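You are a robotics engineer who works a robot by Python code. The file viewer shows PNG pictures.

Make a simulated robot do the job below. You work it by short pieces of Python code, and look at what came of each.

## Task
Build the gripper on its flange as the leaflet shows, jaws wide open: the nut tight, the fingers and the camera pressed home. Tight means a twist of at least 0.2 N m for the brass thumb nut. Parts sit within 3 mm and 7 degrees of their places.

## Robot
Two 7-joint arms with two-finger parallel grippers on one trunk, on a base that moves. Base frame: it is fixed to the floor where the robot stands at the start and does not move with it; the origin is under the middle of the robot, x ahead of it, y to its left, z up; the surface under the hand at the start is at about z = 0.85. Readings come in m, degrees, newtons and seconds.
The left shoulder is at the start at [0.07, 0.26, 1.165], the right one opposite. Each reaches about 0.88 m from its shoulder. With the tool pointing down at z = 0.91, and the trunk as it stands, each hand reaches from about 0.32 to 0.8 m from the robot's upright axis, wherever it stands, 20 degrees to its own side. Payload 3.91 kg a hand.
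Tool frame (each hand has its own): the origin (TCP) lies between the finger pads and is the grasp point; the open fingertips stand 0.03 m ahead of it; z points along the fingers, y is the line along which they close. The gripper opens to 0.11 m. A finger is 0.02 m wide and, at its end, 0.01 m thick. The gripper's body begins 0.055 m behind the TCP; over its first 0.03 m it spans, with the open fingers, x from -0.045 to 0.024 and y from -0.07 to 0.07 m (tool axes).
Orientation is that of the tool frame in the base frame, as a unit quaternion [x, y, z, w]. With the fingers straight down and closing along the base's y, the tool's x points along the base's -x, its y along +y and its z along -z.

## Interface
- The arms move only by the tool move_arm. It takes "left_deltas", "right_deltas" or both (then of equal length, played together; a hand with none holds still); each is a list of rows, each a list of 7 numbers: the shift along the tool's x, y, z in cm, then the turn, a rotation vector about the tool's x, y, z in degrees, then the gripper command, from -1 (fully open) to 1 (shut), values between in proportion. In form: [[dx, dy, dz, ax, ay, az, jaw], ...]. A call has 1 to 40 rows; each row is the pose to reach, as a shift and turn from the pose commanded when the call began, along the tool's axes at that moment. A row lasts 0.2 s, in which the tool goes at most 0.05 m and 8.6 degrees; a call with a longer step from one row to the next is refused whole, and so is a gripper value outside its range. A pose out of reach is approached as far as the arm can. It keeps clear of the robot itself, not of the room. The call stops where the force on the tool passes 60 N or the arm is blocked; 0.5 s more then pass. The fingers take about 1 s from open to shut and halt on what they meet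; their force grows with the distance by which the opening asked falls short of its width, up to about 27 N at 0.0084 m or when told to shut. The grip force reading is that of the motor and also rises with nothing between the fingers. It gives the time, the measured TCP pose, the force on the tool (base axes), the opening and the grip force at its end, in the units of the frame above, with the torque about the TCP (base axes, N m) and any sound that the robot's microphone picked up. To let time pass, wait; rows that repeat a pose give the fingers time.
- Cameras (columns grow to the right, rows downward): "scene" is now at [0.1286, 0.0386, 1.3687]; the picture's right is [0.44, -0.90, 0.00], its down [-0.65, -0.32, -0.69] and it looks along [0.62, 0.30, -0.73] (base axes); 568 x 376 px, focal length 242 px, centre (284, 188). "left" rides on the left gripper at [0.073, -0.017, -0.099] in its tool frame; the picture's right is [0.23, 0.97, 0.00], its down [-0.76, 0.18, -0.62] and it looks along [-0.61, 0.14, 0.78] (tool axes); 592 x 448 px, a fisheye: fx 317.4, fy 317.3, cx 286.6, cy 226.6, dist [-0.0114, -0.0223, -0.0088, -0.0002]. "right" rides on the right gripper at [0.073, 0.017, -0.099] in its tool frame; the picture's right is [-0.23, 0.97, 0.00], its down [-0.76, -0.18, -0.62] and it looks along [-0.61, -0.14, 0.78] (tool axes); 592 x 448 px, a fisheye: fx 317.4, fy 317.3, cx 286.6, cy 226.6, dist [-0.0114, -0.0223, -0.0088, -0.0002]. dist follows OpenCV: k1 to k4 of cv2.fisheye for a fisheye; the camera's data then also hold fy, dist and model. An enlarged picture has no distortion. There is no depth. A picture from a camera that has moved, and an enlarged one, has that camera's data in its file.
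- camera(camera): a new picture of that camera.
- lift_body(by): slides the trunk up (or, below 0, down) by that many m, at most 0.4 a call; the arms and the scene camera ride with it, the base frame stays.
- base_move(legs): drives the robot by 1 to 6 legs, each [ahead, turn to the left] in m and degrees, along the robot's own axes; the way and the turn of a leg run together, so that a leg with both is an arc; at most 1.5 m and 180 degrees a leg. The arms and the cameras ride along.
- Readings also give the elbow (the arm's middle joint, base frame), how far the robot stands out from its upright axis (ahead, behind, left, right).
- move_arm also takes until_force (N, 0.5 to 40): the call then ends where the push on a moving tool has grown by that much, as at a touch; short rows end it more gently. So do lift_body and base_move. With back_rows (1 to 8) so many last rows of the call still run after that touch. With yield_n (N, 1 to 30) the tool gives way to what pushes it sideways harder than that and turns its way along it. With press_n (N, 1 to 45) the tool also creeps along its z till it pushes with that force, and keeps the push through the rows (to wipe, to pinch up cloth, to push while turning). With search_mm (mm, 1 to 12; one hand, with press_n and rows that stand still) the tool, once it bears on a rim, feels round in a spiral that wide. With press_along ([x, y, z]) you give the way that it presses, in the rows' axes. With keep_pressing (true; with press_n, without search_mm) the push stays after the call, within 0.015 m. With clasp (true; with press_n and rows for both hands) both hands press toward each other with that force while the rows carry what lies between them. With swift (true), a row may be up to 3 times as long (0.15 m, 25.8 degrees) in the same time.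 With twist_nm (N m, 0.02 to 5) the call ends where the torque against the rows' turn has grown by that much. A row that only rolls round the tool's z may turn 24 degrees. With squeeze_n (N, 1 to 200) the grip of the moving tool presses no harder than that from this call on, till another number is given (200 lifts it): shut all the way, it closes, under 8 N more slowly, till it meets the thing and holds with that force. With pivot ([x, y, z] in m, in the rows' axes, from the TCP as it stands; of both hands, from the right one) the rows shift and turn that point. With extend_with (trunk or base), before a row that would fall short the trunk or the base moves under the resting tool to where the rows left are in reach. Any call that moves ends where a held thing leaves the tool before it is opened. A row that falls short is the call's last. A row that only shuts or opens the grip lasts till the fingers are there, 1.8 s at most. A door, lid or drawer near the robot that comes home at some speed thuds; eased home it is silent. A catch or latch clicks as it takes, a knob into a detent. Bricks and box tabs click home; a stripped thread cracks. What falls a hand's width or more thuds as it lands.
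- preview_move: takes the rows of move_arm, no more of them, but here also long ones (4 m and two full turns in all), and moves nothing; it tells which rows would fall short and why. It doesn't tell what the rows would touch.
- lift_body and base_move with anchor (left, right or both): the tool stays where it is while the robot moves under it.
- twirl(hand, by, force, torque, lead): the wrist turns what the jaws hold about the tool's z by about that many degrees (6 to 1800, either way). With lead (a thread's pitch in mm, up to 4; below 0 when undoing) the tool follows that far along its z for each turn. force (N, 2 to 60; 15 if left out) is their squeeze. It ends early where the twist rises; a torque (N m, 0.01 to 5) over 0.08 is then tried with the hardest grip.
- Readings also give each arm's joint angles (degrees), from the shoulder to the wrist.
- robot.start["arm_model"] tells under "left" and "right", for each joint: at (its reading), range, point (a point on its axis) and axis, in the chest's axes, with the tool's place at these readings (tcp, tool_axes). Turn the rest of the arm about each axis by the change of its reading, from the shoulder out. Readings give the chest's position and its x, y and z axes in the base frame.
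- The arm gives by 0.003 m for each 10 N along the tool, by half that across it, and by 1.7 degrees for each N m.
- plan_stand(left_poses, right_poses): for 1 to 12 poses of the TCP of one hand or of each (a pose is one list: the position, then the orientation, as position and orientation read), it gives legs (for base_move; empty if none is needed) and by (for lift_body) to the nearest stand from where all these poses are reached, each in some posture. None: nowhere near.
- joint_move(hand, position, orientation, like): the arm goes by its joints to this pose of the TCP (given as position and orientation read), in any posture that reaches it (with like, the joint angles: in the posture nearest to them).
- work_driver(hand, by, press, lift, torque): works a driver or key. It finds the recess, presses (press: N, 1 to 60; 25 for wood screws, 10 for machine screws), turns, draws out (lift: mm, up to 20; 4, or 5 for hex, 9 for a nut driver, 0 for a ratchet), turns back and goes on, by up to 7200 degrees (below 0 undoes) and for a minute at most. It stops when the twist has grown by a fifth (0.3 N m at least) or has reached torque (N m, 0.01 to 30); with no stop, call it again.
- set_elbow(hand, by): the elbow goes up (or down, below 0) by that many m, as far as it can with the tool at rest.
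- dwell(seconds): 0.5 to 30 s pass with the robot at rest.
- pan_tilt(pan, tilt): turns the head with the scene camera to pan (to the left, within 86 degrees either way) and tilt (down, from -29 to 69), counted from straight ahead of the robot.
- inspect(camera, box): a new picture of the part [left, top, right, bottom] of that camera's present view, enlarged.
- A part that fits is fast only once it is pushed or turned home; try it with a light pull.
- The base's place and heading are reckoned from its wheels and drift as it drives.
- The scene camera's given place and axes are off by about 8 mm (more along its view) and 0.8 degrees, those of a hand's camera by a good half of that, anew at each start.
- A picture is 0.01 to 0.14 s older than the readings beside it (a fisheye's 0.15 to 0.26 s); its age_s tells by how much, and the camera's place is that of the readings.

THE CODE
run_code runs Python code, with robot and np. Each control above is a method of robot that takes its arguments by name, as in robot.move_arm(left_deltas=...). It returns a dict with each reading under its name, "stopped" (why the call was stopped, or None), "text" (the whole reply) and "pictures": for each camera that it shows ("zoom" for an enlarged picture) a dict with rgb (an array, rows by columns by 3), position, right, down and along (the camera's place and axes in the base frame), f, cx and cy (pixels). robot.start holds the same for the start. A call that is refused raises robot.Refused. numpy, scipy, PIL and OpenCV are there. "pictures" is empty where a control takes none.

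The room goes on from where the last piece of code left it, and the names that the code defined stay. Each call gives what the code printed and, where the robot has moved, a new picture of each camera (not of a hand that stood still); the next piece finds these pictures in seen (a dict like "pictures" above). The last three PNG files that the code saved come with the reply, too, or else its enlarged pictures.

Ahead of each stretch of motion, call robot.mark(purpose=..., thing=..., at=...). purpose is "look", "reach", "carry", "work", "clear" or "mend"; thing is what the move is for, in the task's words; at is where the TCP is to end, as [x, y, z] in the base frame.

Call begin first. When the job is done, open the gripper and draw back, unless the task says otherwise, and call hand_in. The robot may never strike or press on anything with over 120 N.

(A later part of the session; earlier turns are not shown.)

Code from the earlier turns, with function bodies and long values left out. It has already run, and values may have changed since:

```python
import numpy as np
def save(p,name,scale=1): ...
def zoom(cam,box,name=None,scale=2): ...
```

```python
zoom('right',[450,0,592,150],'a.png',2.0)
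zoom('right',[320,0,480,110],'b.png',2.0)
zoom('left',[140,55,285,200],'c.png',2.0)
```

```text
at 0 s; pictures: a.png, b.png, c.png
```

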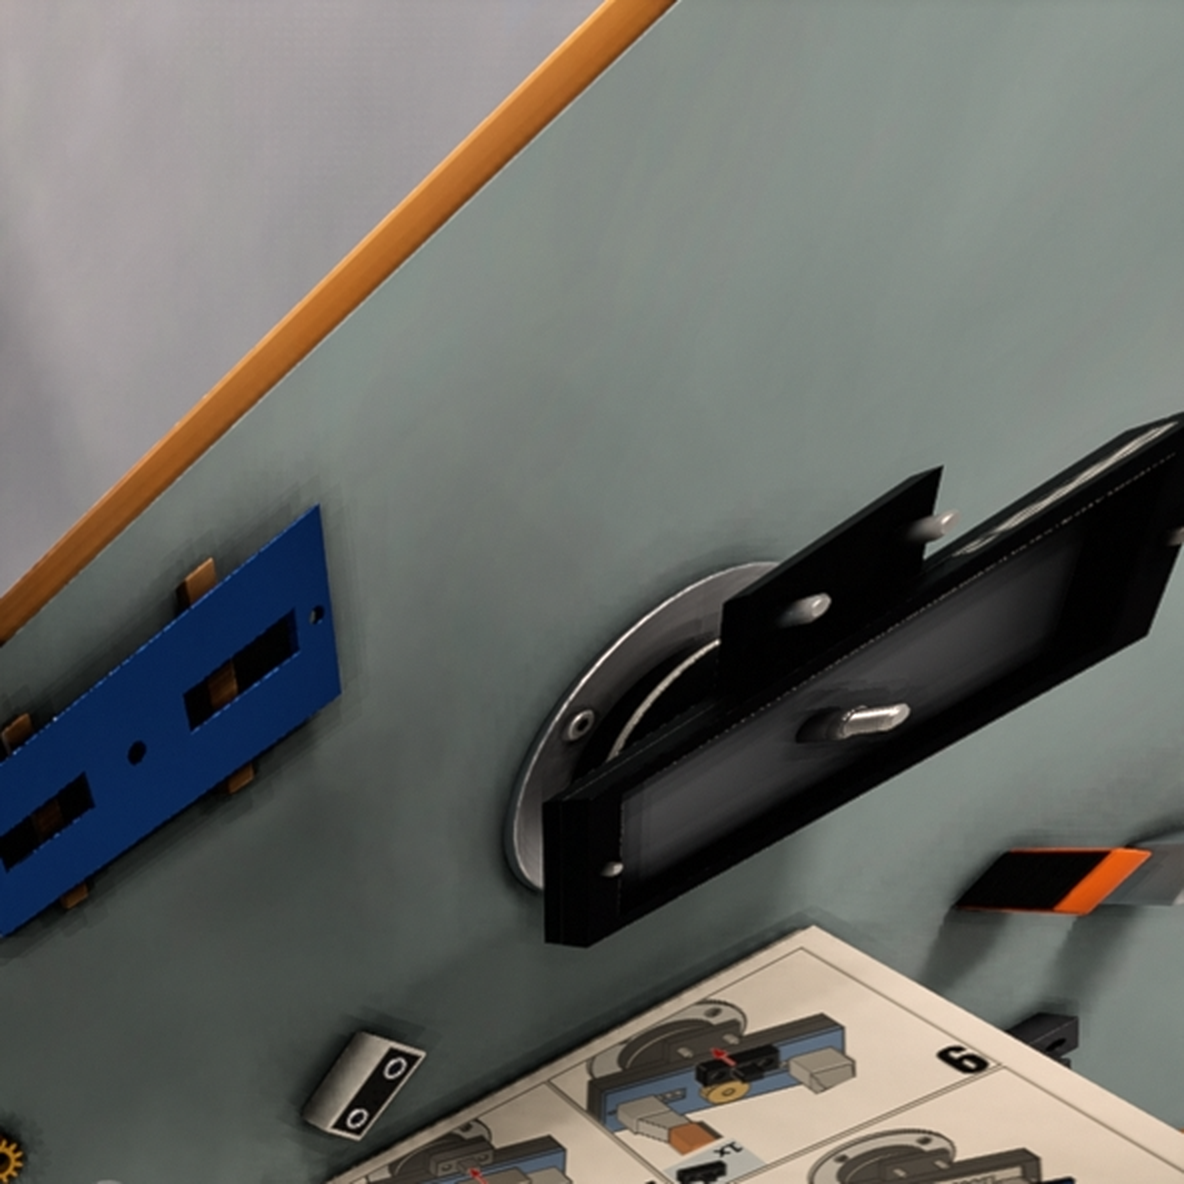

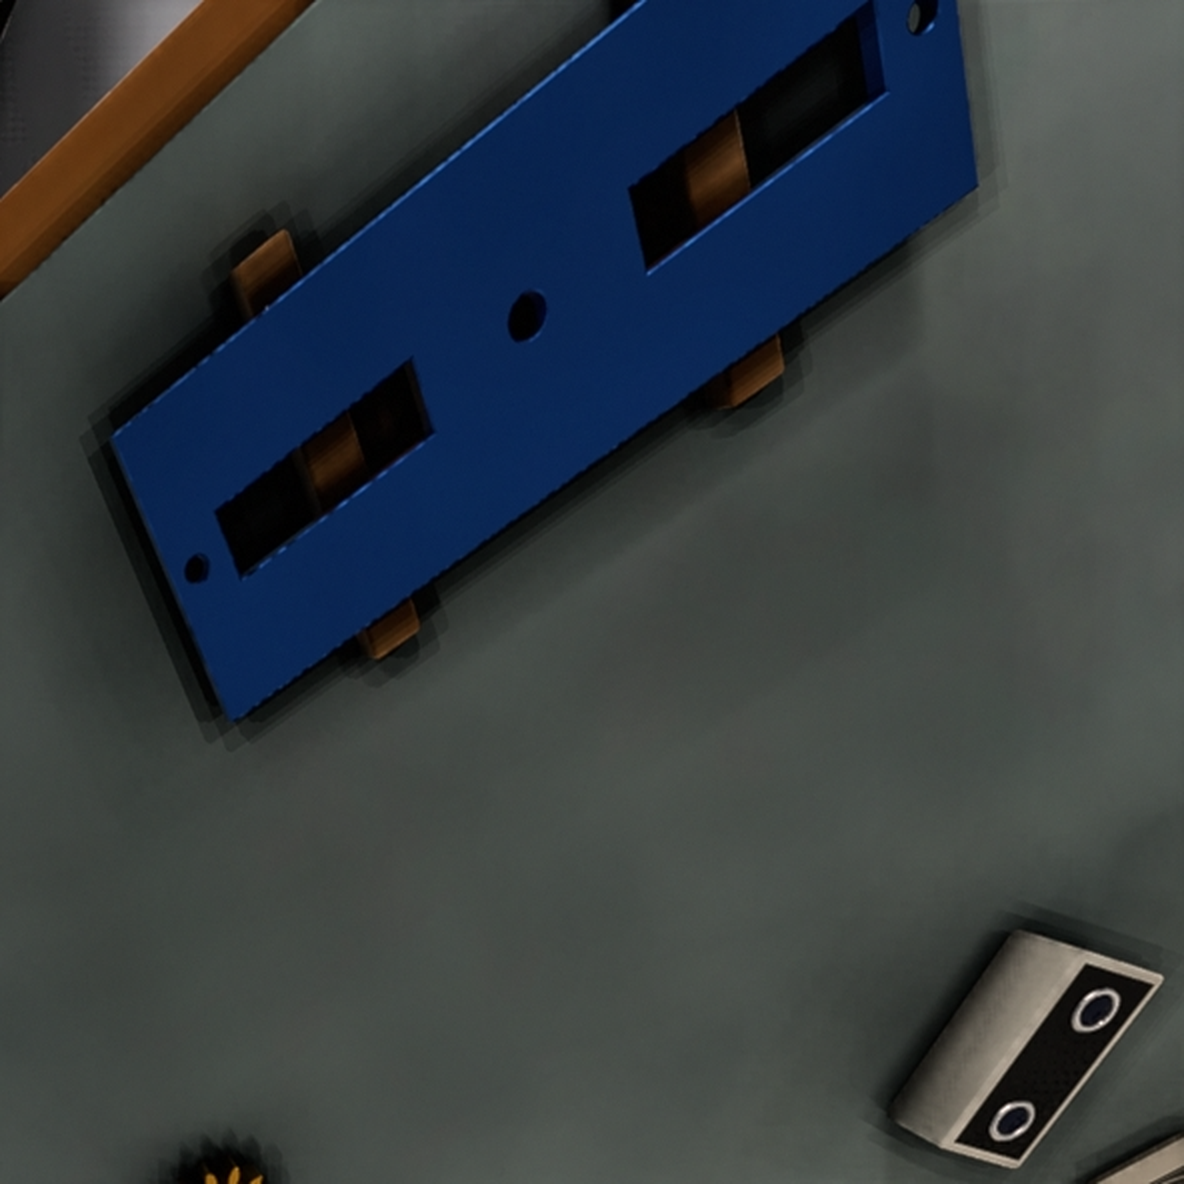

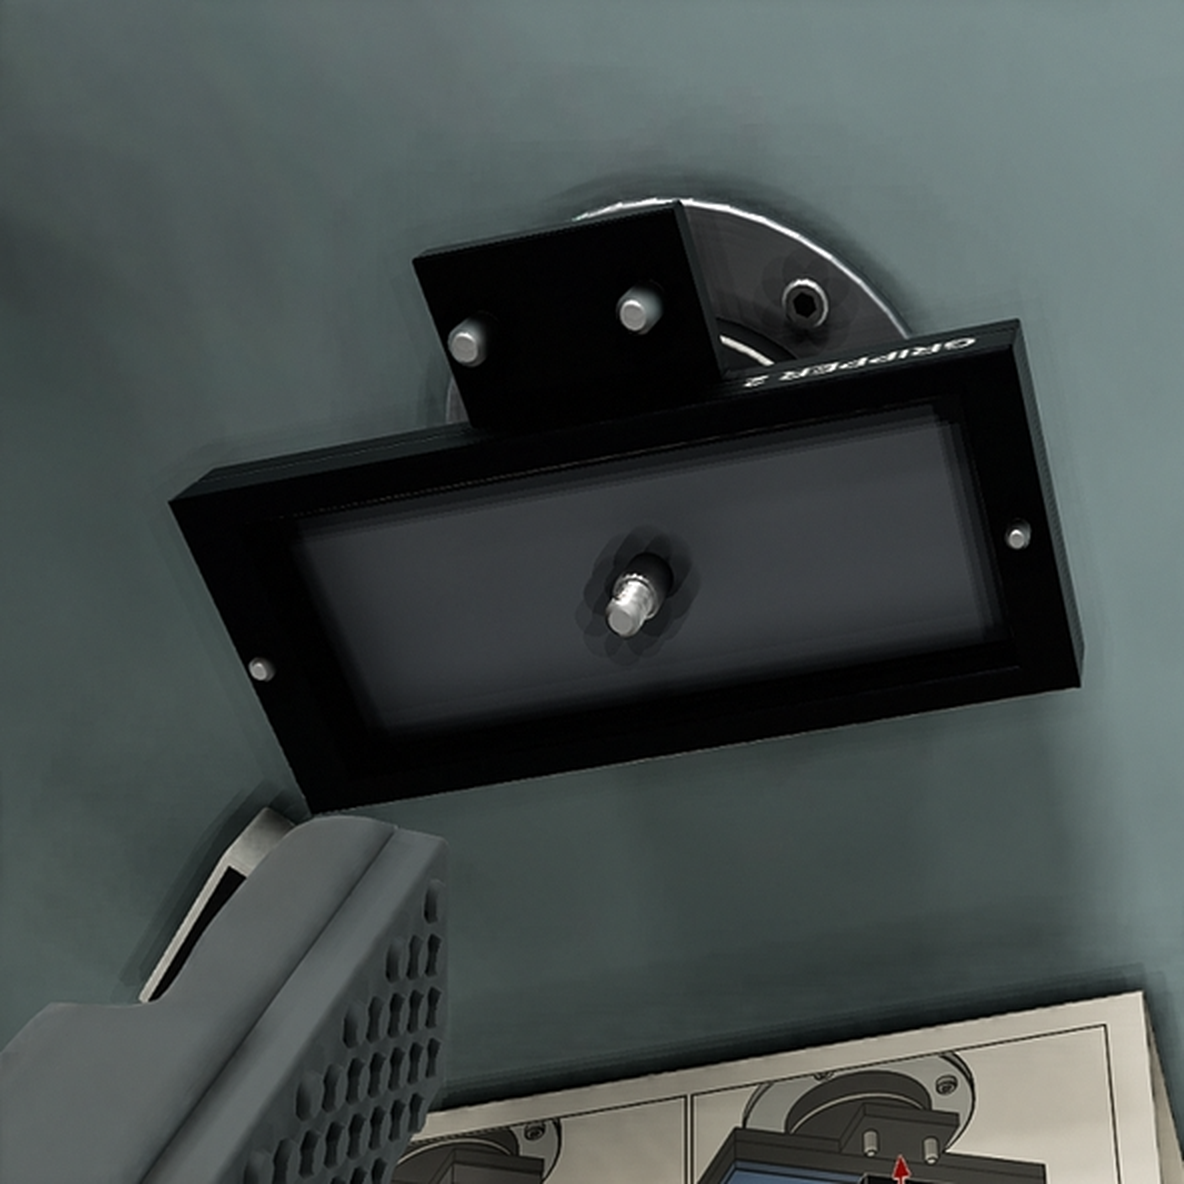

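```python
import cv2
from scipy.spatial.transform import Rotation as Rot
def ray(p,u,v):
    x=(u-p['cx'])/p['f']; y=(v-p['cy'])/p.get('fy',p['f'])
    if p.get('model')=='fisheye':
        td=np.hypot(x,y); k=p['dist']; t=td
        for _ in range(20):
            t=td/(1+k[0]*t**2+k[1]*t**4+k[2]*t**6+k[3]*t**8)
        s=np.sin(t)/max(td,1e-12)
        d=p['right']*x*s+p['down']*y*s+p['along']*np.cos(t)
    else:
        d=p['right']*x+p['down']*y+p['along']
    return d/np.linalg.norm(d)
def onz(p,u,v,z):
    d=ray(p,u,v); return p['position']+d*(z-p['position'][2])/d[2]
def proj(p,P):
    P=np.asarray(P,float); q=P-p['position']
    M=np.array([p['right'],p['down'],p['along']]).T
    c=np.linalg.solve(M,q.T).T
    x,y,z=c[...,0],c[...,1],c[...,2]
    if p.get('model')=='fisheye':
        r=np.hypot(x,y); t=np.arctan2(r,z); k=p['dist']
        td=t*(1+k[0]*t**2+k[1]*t**4+k[2]*t**6+k[3]*t**8)
        return np.stack([p['cx']+p['f']*td*x/r,p['cy']+p['fy']*td*y/r],-1)
    return np.stack([p['cx']+p['f']*x/z,p['cy']+p['f']*y/z],-1)
def tri(obs):
    A=np.zeros((3,3));b=np.zeros(3);L=[]
    for p,u,v in obs:
        d=ray(p,u,v);M=np.eye(3)-np.outer(d,d);A+=M;b+=M@p['position'];L.append((M,p['position']))
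    X=np.linalg.solve(A,b)
    return X,[np.linalg.norm(M@(X-c)) for M,c in L]
S0=robot.start['pictures']
np.set_printoptions(precision=4,suppress=True)
for n,uv in dict(pad2=(341,146),leafR=(328,174),leafL=(193,171),rack2=(367,178),finger2=(365,211),rack1=(357,245),pin=(312,208),nut=(339,201),cover=(261,245),cam=(251,187),flange=(203,206),pad1=(174,165),finger1=(165,159),brk=(182,145),farL=(96,124),nearL=(0,209),nearR=(430,287),farR=(365,129)).items():
    print(n,onz(S0['scene'],*uv,0.85))
zoom('scene',[320,115,380,175],'a.png',2.0)
zoom('right',[270,200,450,310],'b.png',2.0)
zoom('left',[270,160,400,290],'c.png',2.0)
```

```text
pad2 [0.8427 0.1626 0.85  ]
leafR [0.6851 0.1569 0.85  ]
leafL [0.5114 0.5449 0.85  ]
rack2 [0.7205 0.0434 0.85  ]
finger2 [0.5898 0.0193 0.85  ]
rack1 [0.4776 0.0127 0.85  ]
pin [0.5366 0.1521 0.85  ]
nut [0.5933 0.0931 0.85  ]
cover [0.3762 0.2209 0.85  ]
cam [0.5317 0.3436 0.85  ]
flange [0.4115 0.4247 0.85  ]
pad1 [0.5069 0.6195 0.85  ]
finger1 [0.5169 0.6682 0.85  ]
brk [0.6012 0.6713 0.85  ]
farL [0.5586 1.0711 0.85  ]
nearL [0.1608 0.9152 0.85  ]
nearR [ 0.446  -0.1522  0.85  ]
farR [0.9874 0.1113 0.85  ]
at 0 s; pictures: a.png, b.png, c.png
```

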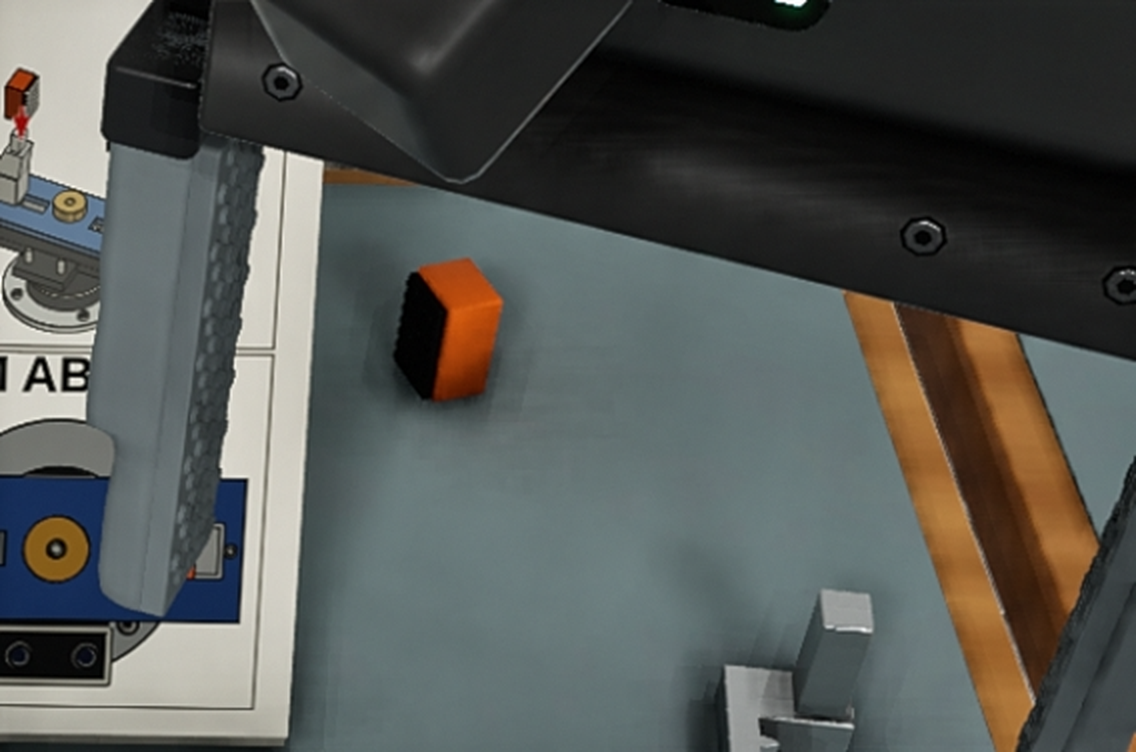

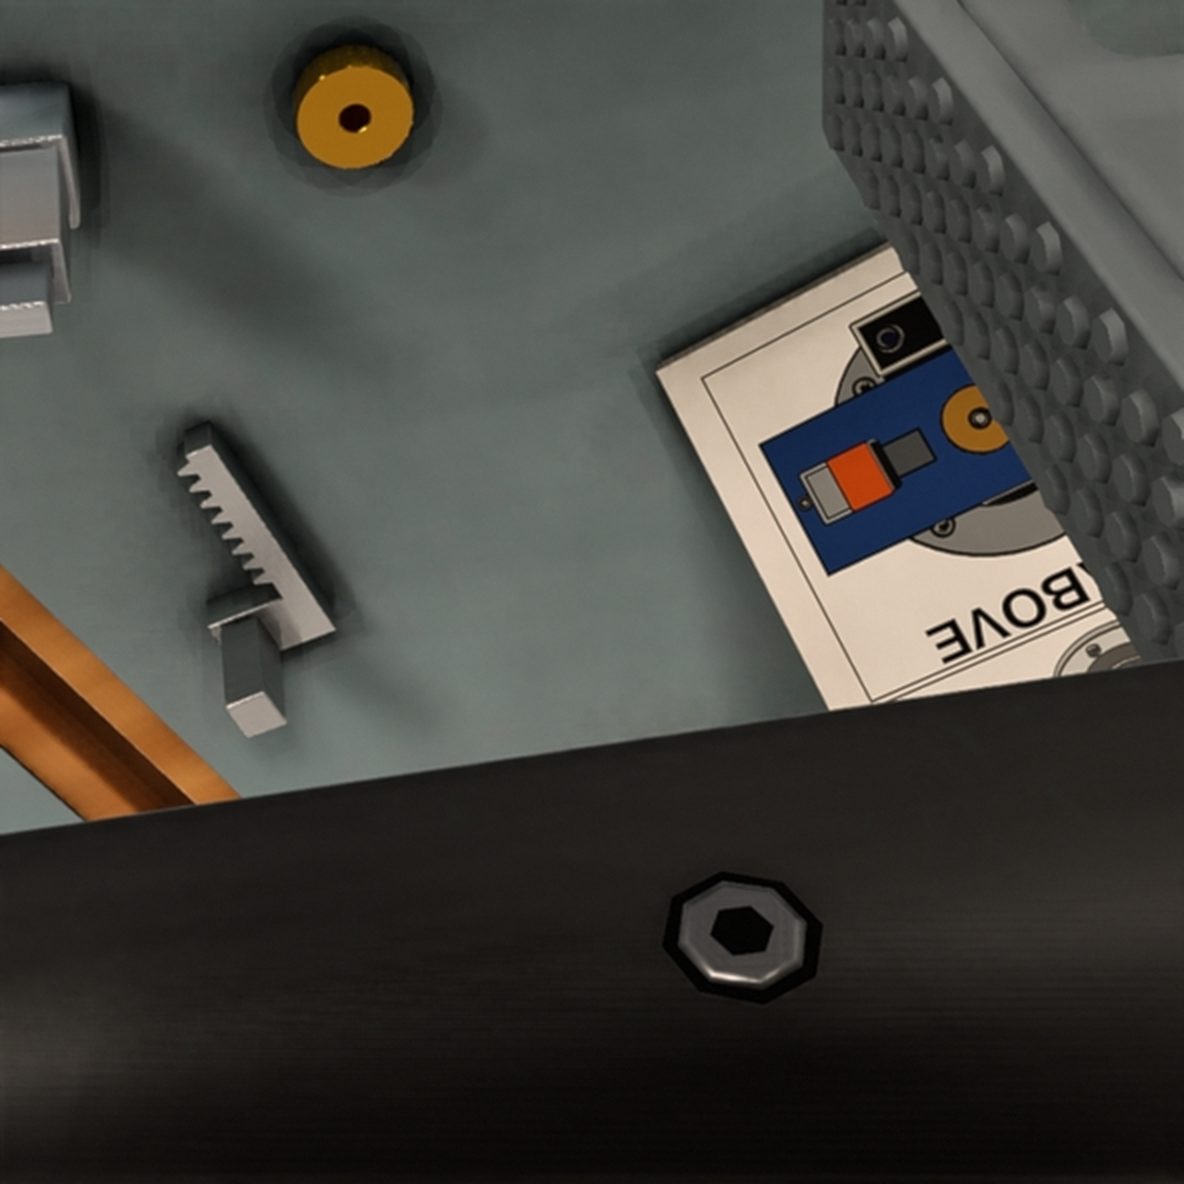

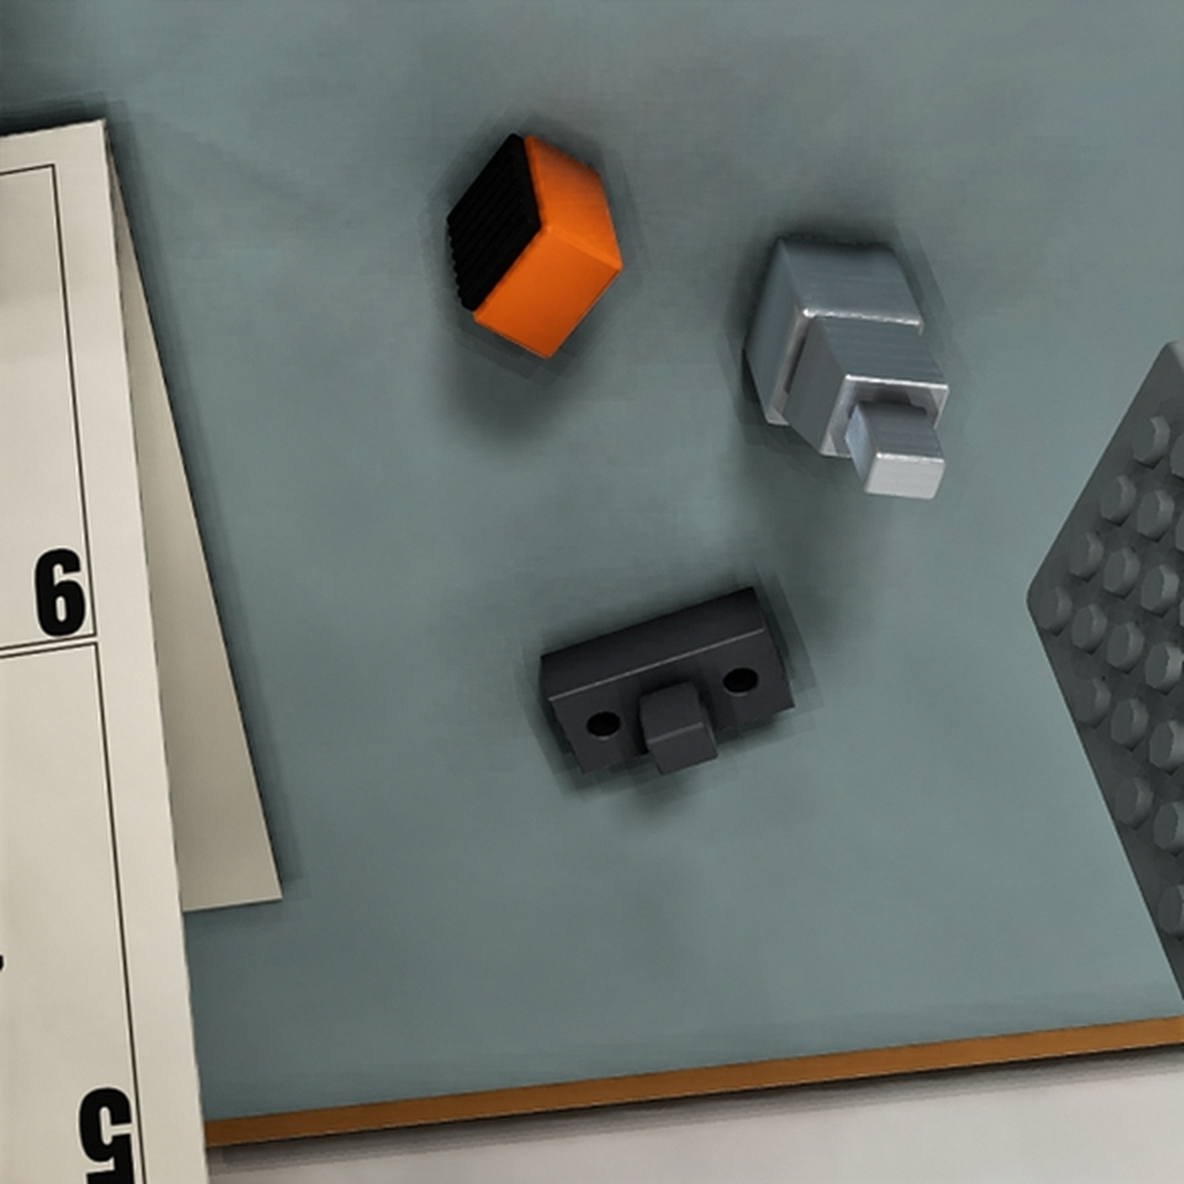

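```python
am=robot.start['arm_model']
for h in am:
    print(h)
    if isinstance(am[h],dict):
        for k,v in am[h].items(): print('  ',k,v)
    else: print(am[h])
```

```text
left
   at [-1.76, 138.0, 3.73, 109.12, -70.91, 44.93, 119.51]
   range [[-66.0, 170.0], [-23.0, 147.0], [-147.0, 147.0], [2.0, 144.0], [-84.0, 84.0], [-115.0, 115.0], [-172.0, 172.0]]
   point [[0.0698, 0.1875, 0.0001], [0.0698, 0.2598, 0.0001], [0.0724, 0.3358, 0.0845], [0.1094, 0.5115, 0.2817], [0.3375, 0.4691, 0.25], [0.3645, 0.5168, 0.1951], [0.3645, 0.5167, 0.1401]]
   axis [[0.0, -1.0, -0.0003], [0.9995, 0.0, -0.0305], [-0.0227, -0.6689, -0.743], [0.0446, 0.7418, -0.6692], [-0.3486, -0.6162, -0.7063], [-0.8701, 0.4928, -0.0004], [-0.0003, 0.0002, 1.0]]
   slides [False, False, False, False, False, False, False]
   tcp [0.3645, 0.5167, 0.0051]
   tool_axes [[-1.0, 0.0002, -0.0003], [0.0002, 1.0, -0.0002], [0.0003, -0.0002, -1.0]]
right
   at [133.05, -10.32, -106.88, 84.93, -67.96, 44.27, -172.35]
   range [[-66.0, 170.0], [-23.0, 147.0], [-147.0, 147.0], [2.0, 144.0], [-84.0, 84.0], [-115.0, 115.0], [-172.0, 172.0]]
   point [[0.0698, -0.1881, 0.0], [0.0698, -0.2605, 0.0], [0.1515, -0.2401, 0.0763], [0.3441, -0.1635, 0.244], [0.3977, 0.0607, 0.2034], [0.4514, 0.068, 0.1479], [0.4514, 0.068, 0.0929]]
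   axis [[0.0, -1.0, -0.0003], [0.6827, 0.0002, -0.7307], [0.7189, 0.179, 0.6717], [-0.6913, 0.2854, 0.6638], [0.7096, 0.0951, 0.6981], [-0.1331, 0.9911, 0.0004], [0.0002, 0.0004, -1.0]]
   slides [False, False, False, False, False, False, False]
   tcp [0.4514, 0.068, -0.0421]
   tool_axes [[-1.0, -0.0001, -0.0002], [-0.0001, 1.0, 0.0004], [0.0002, 0.0004, -1.0]]
at 0 s; pictures: none, as the robot has not moved
```

```python
Z={}
Z['hs']=zoom('scene',[158,168,240,222],'a.png',2.0)
Z['hl']=zoom('left',[140,40,285,160],'b.png',2.0)
Z['hr']=zoom('right',[505,10,592,100],'c.png',2.0)
for k,p in Z.items(): print(k,{a:(b if a!='rgb' else b.shape) for a,b in p.items()})
```

```text
hs {'position': array([0.1286, 0.0386, 1.3687]), 'right': array([ 0.438 , -0.899 ,  0.0002]), 'down': array([-0.6522, -0.318 , -0.6881]), 'along': array([ 0.6186,  0.3013, -0.7256]), 'f': 1678.4, 'cx': 872.8, 'cy': 139.5, 'age_s': 0.038, 'rgb': (376, 568, 3)}
hl {'position': array([0.2921, 0.5003, 1.2669]), 'right': array([-0.2281,  0.9736, -0.0007]), 'down': array([0.7618, 0.179 , 0.6226]), 'along': array([ 0.6063,  0.1415, -0.7825]), 'f': 1017.7, 'cx': 596.8, 'cy': 784.4, 'age_s': 0.203, 'rgb': (592, 592, 3)}
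hr {'position': array([0.3791, 0.0856, 1.2213]), 'right': array([0.2267, 0.974 , 0.0017]), 'down': array([ 0.7614, -0.1782,  0.6233]), 'along': array([ 0.6073, -0.14  , -0.782 ]), 'f': 366.4, 'cx': -193.8, 'cy': 785.4, 'age_s': 0.181, 'rgb': (592, 592, 3)}
at 0 s; pictures: a.png, b.png, c.png
```

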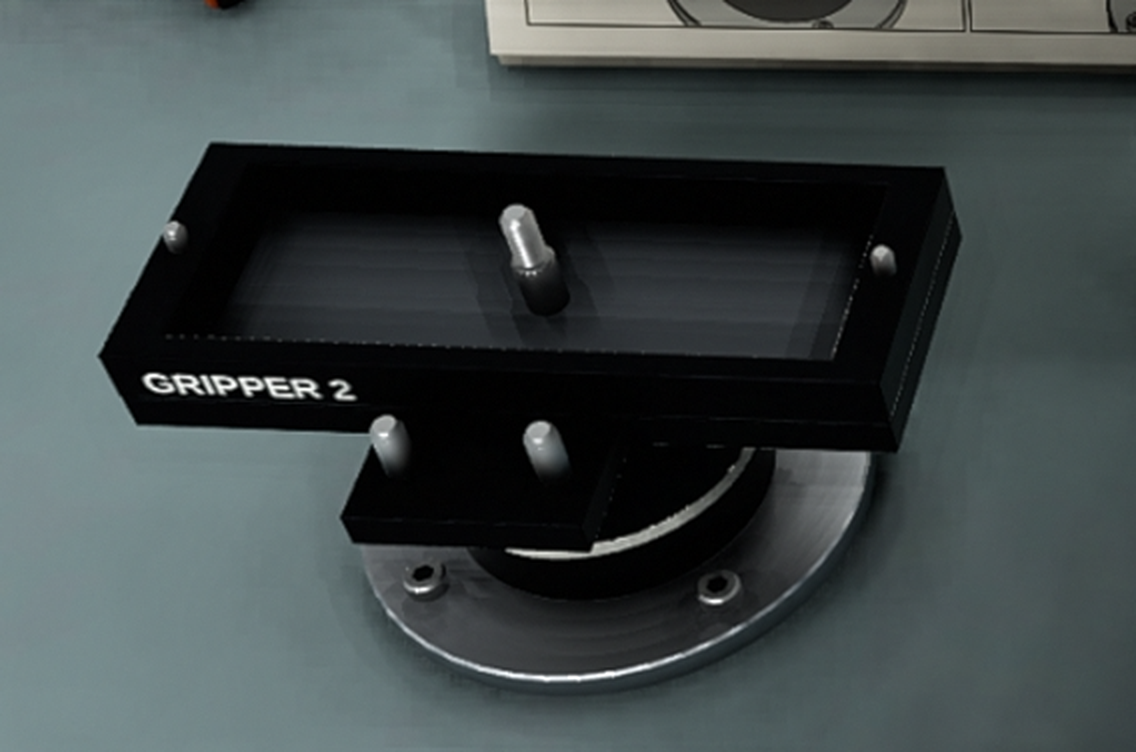

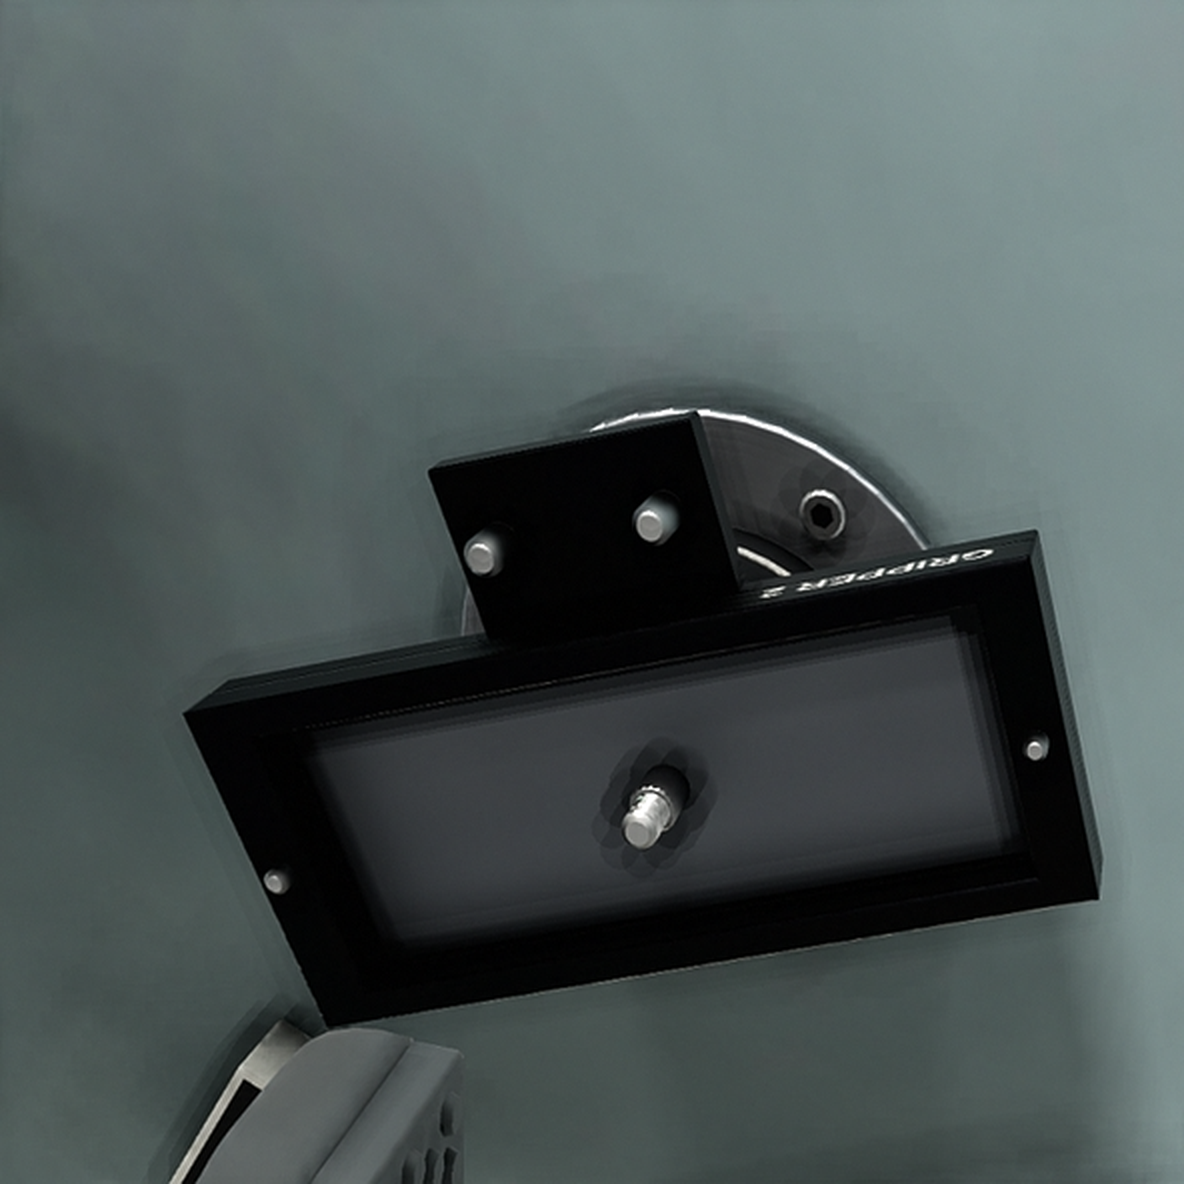

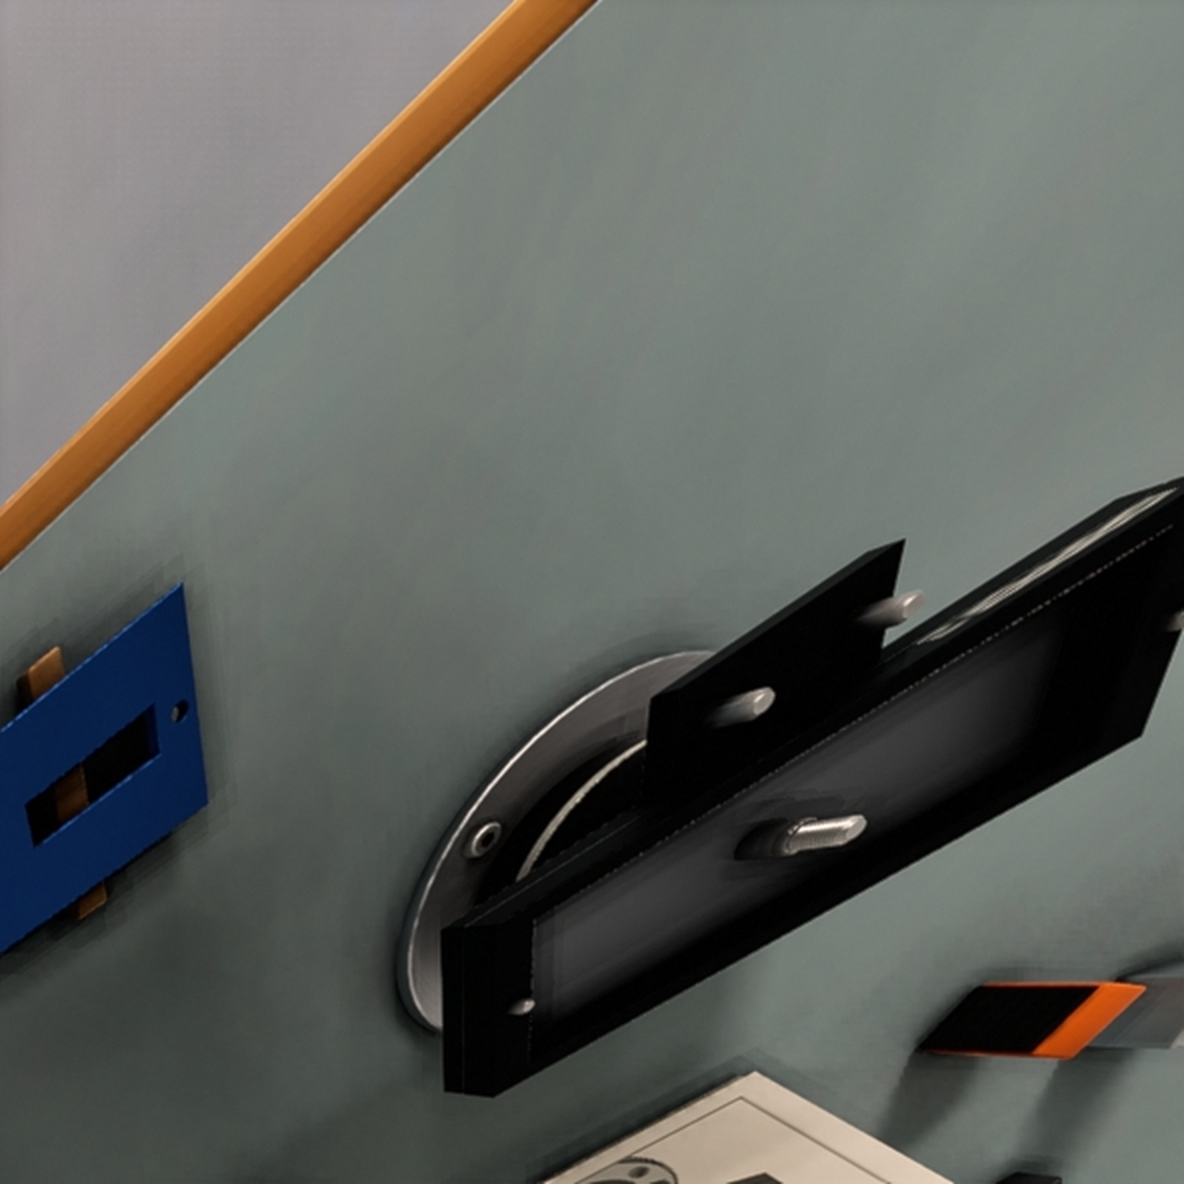

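```python
def T(*o):
    return tri([(Z[k],u/2,v/2) for k,u,v in o])
F=dict(
 post=[('hs',515,212),('hl',638,832),('hr',855,826)],
 pinL=[('hs',174,229),('hl',1034,749)],
 pinR=[('hs',882,252),('hl',272,883),('hr',528,1004)],
 spL=[('hs',384,423),('hl',649,524),('hr',914,602)],
 spR=[('hs',539,428),('hl',479,557),('hr',765,699)],
 cNL=[('hs',99,354),('hl',1031,556)],
 cFL=[('hs',210,142),('hl',1099,899),('hr',1143,735)],
 cFR=[('hs',945,168),('hl',327,1029),('hr',493,1097)],
 cNR=[('hs',880,381),('hl',183,714)],
 shL=[('hs',341,516),('hl',695,419),('hr',905,539)],
 shR=[('hs',586,523),('hl',428,471)],
 postbase=[('hs',546,295),('hl',664,788)],
)
P0={}
for k,o in F.items():
    X,e=T(*o);P0[k]=X;print(k,X,np.round(np.array(e)*1000,1))
print('len',np.linalg.norm(P0['cNL']-P0['cNR']),np.linalg.norm(P0['cFL']-P0['cFR']),'wid',np.linalg.norm(P0['cNL']-P0['cFL']),np.linalg.norm(P0['cNR']-P0['cFR']))
print('pins',np.linalg.norm(P0['pinL']-P0['pinR']),np.linalg.norm(P0['spL']-P0['spR']))
d=P0['pinL']-P0['pinR'];print(np.degrees(np.arctan2(d[1],d[0]))-90)
sc=S0['scene']
# leaflet: plane through the bottom edge; top corners
c,s=np.cos(np.radians(24)),np.sin(np.radians(24))
def uv(P): return np.array([P[0]*c+P[1]*s,-P[0]*s+P[1]*c,P[2]])
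for n,px,v in [('TL',(182.5,66.7),0.290),('TR',(333.5,67.3),-0.135)]:
    d=uv(ray(sc,*px));o=uv(sc['position']);print(n,o+d*(v-o[1])/d[1])
for px in [(85,263),(250,274),(415,283),(60,150),(20,192),(380,165),(420,262),(120,124),(170,125)]: print(px,uv(onz(sc,*px,0.85)))
```

```text
post [0.4238 0.4367 0.9263] [2.3 1.  1.6]
pinL [0.3981 0.4984 0.9162] [1.7 1.7]
pinR [0.4503 0.3746 0.919 ] [2.1 0.7 1.7]
spL [0.3794 0.4331 0.9142] [2.2 1.2 1.5]
spR [0.3904 0.4072 0.9144] [2.1 1.  1.5]
cNL [0.3705 0.4925 0.9111] [1.5 1.5]
cFL [0.4216 0.514  0.9146] [3.1 1.2 2.3]
cFR [0.4783 0.3813 0.9136] [2.5 0.7 2. ]
cNR [0.4269 0.3589 0.912 ] [1. 1.]
shL [0.366  0.4366 0.9009] [2.3 0.9 1.9]
shR [0.3837 0.3949 0.8992] [0.9 0.9]
postbase [0.424  0.4362 0.9021] [1.4 1.4]
len 0.14502698467559477 0.14432683227733 wid 0.05549932225997424 0.05609327643202317
pins 0.1343678165569103 0.028177120270239334
22.840457230785475
TL [0.8326 0.29   1.1114]
TR [ 0.8748 -0.135   1.0999]
(85, 263) [0.3735 0.4452 0.85  ]
(250, 274) [0.3607 0.0658 0.85  ]
(415, 283) [ 0.3531 -0.2915  0.85  ]
(60, 150) [0.7792 0.7818 0.85  ]
(20, 192) [0.5822 0.7655 0.85  ]
(380, 165) [ 0.7383 -0.3077  0.85  ]
(420, 262) [ 0.4024 -0.3192  0.85  ]
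(120, 124) [0.9493 0.6569 0.85  ]
(170, 125) [0.949  0.4577 0.85  ]
at 0 s; pictures: none, as the robot has not moved
```

```python
from scipy.optimize import least_squares
def fk(h,q,full=False):
    m=am[h];R=np.eye(3);t=np.zeros(3);pts=[]
    for i in range(7):
        a=np.array(m['axis'][i]);a/=np.linalg.norm(a);p=np.array(m['point'][i])
        pts.append(R@p+t)
        Ri=Rot.from_rotvec(a*np.radians(q[i]-m['at'][i])).as_matrix()
        t=R@(p-Ri@p)+t;R=R@Ri
    P=R@np.array(m['tcp'])+t;Rt=R@np.array(m['tool_axes']).T
    return (P,Rt,np.array(pts)) if full else (P,Rt)
def Rdown(psi):
    return Rot.from_euler('z',psi,degrees=True).as_matrix()@np.diag([-1.,1,-1])
def ik(h,P,R,q0,w=1e-4):
    rg=np.array(am[h]['range']);q0=np.clip(np.array(q0,float),rg[:,0]+.1,rg[:,1]-.1)
    def f(q):
        p,r=fk(h,q);return np.r_[(p-P),0.2*Rot.from_matrix(r@R.T).as_rotvec(),w*np.radians(q-q0)]
    s=least_squares(f,q0,bounds=(rg[:,0],rg[:,1]),max_nfev=60)
    return s.x,np.linalg.norm(s.fun[:6])
def chest(P,stand,zc=1.1648):
    x,y,hd=stand;Rz=Rot.from_euler('z',hd,degrees=True).as_matrix()
    return Rz.T@(np.array(P)-[x,y,zc])
import time
t0=time.time()
stand=(0.077,0.122,24)
for h,name,P in [('right','housing',(0.424,0.437,0.95)),('right','rack1',(0.46,0.02,0.905)),('right','rack2',(0.75,0.04,0.905)),('right','pad2',(0.843,0.163,0.89)),('right','cover',(0.37,0.22,0.89)),('right','pinion',(0.536,0.152,0.885)),
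                 ('left','housing',(0.424,0.437,0.95)),('left','cover',(0.37,0.22,0.89)),('left','cam',(0.53,0.34,0.89)),('left','brk',(0.60,0.67,0.885)),('left','pad1',(0.507,0.62,0.89))]:
    q,e=ik(h,chest(P,stand),Rdown(-60),am[h]['at'],w=1e-3)
    j7=q[6]
    if h=='right': rng=(-36-(172-j7),-36+(j7+172))
    else: rng=(-36-(j7+172),-36+(172-j7))
    print(h,name,np.round(q),round(e,4),'psi range',np.round(rng),'elbow',fk(h,q,True)[2][3])
print(time.time()-t0)
```

```text
right housing [ 108.  -23. -104.   73.  -74.   22. -113.] 0.0 psi range [-321.   23.] elbow [ 0.3928 -0.0849  0.095 ]
right rack1 [ 125.   23. -147.  144.  -39.   -4. -110.] 0.025 psi range [-318.   26.] elbow [ 0.3754 -0.3934  0.182 ]
right rack2 [ 110.   34. -130.   86.  -63.   18. -159.] 0.0 psi range [-367.  -23.] elbow [ 0.3831 -0.4533  0.0941]
right pad2 [  96.    3. -147.   29.  -59.   51. -172.] 0.0026 psi range [-380.  -36.] elbow [ 0.4493 -0.2624  0.0124]
right cover [ 110.   -6. -114.  132.  -58.   -1.  -76.] 0.0 psi range [-284.   60.] elbow [ 0.4238 -0.1896  0.1178]
right pinion [ 109.   20. -121.  122.  -60.    3. -112.] 0.0 psi range [-320.   24.] elbow [ 0.4207 -0.364   0.1019]
left housing [-66. 147.  68. 126. -61.   9. 123.] 0.0466 psi range [-331.   13.] elbow [0.3788 0.4419 0.1248]
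left cover [-66. 147.  60. 143. -34.  -3. 134.] 0.1813 psi range [-342.    2.] elbow [0.3794 0.4434 0.121 ]
left cam [-66. 147.  56. 122. -36.   2. 117.] 0.1574 psi range [-325.   19.] elbow [0.3796 0.4442 0.1194]
left brk [-66. 147.  40.  86. -37.  17.  87.] 0.0938 psi range [-295.   49.] elbow [0.3794 0.4491 0.1121]
left pad1 [-66. 147.  45.  96. -48.  15.  92.] 0.0394 psi range [-300.   44.] elbow [0.3796 0.4477 0.1139]
1.018500804901123
at 0 s; pictures: none, as the robot has not moved
```

```python
rng_=np.random.default_rng(0)
def sols(h,P,R,n=14):
    rg=np.array(am[h]['range']);out=[]
    for i in range(n):
        q0=rng_.uniform(rg[:,0],rg[:,1])
        q,e=ik(h,P,R,q0,w=1e-5)
        if e<1e-3: out.append(q)
    return out
for h,name,P in [('left','housing',(0.424,0.437,0.95)),('left','brk',(0.60,0.67,0.885)),('left','cover',(0.37,0.22,0.89)),('right','housing',(0.424,0.437,0.95)),('right','rack1',(0.46,0.02,0.905))]:
    print(h,name)
    for q in sorted(sols(h,chest(P,stand),Rdown(-60),24),key=lambda q:q[0]):
        print('   ',np.round(q),np.round(fk(h,q,True)[2][3],2))
```

```text
left housing
    [ 105.   23. -100.  120.  -79.   10.  126.] [0.42 0.38 0.09]
    [ 123.   16. -128.  121.  -51.   14.  130.] [0.39 0.34 0.19]
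left brk
    [  57.    3.   -2.   56.    9. -113.  -69.] [ 0.4   0.28 -0.18]
    [  69.   -0.  -18.   28.   70. -108. -122.] [ 0.43  0.25 -0.11]
    [  92.    3. -136.   18.  -75.   44.   51.] [ 0.45  0.26 -0.01]
    [  92.    3. -135.   19.  -74.   43.   51.] [ 0.45  0.26 -0.01]
    [  92.    3. -135.   19.  -74.   43.   51.] [ 0.45  0.26 -0.01]
    [  93.    4. -134.   22.  -73.   42.   53.] [ 0.45  0.26 -0.  ]
    [  93.    4. -134.   23.  -73.   41.   54.] [ 0.45  0.27 -0.  ]
    [  93.    5. -134.   24.  -72.   41.   54.] [0.45 0.27 0.  ]
    [  94.    5. -134.   25.  -72.   41.   55.] [0.45 0.27 0.  ]
    [ 96.  -2. 137.  34.  66.  42. 172.] [0.45 0.27 0.02]
    [ 96.  -2. 137.  34.  66.  42. 172.] [0.45 0.27 0.02]
    [ 96.  -2. 137.  34.  66.  42. 172.] [0.45 0.27 0.02]
    [ 97.  -3. 138.  36.  63.  42. 169.] [0.45 0.26 0.02]
    [ 99.  -3. 143.  41.  57.  44. 163.] [0.45 0.26 0.04]
    [101.  -3. 147.  44.  51.  45. 158.] [0.45 0.26 0.04]
left cover
    [ 93. -10. -95. 121. -84.  -0. 161.] [0.44 0.16 0.02]
    [ 93. -10. -95. 121. -84.  -0. 161.] [0.44 0.16 0.02]
    [ 93. -10. -95. 122. -84.  -0. 161.] [0.44 0.16 0.02]
    [ 94. -10. -95. 122. -83.  -0. 161.] [0.44 0.16 0.02]
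    [ 94. -10. -96. 122. -82.   0. 161.] [0.44 0.16 0.02]
right housing
    [ 102.  -23.  -96.   70.  -84.   14. -118.] [ 0.4  -0.09  0.07]
    [ 102.  -23.  -96.   70.  -84.   14. -117.] [ 0.4  -0.09  0.07]
    [ 103.  -23.  -97.   70.  -83.   15. -117.] [ 0.4  -0.09  0.07]
    [ 107.  -23. -104.   73.  -75.   21. -113.] [ 0.39 -0.09  0.09]
right rack1
at 0 s; pictures: none, as the robot has not moved
```

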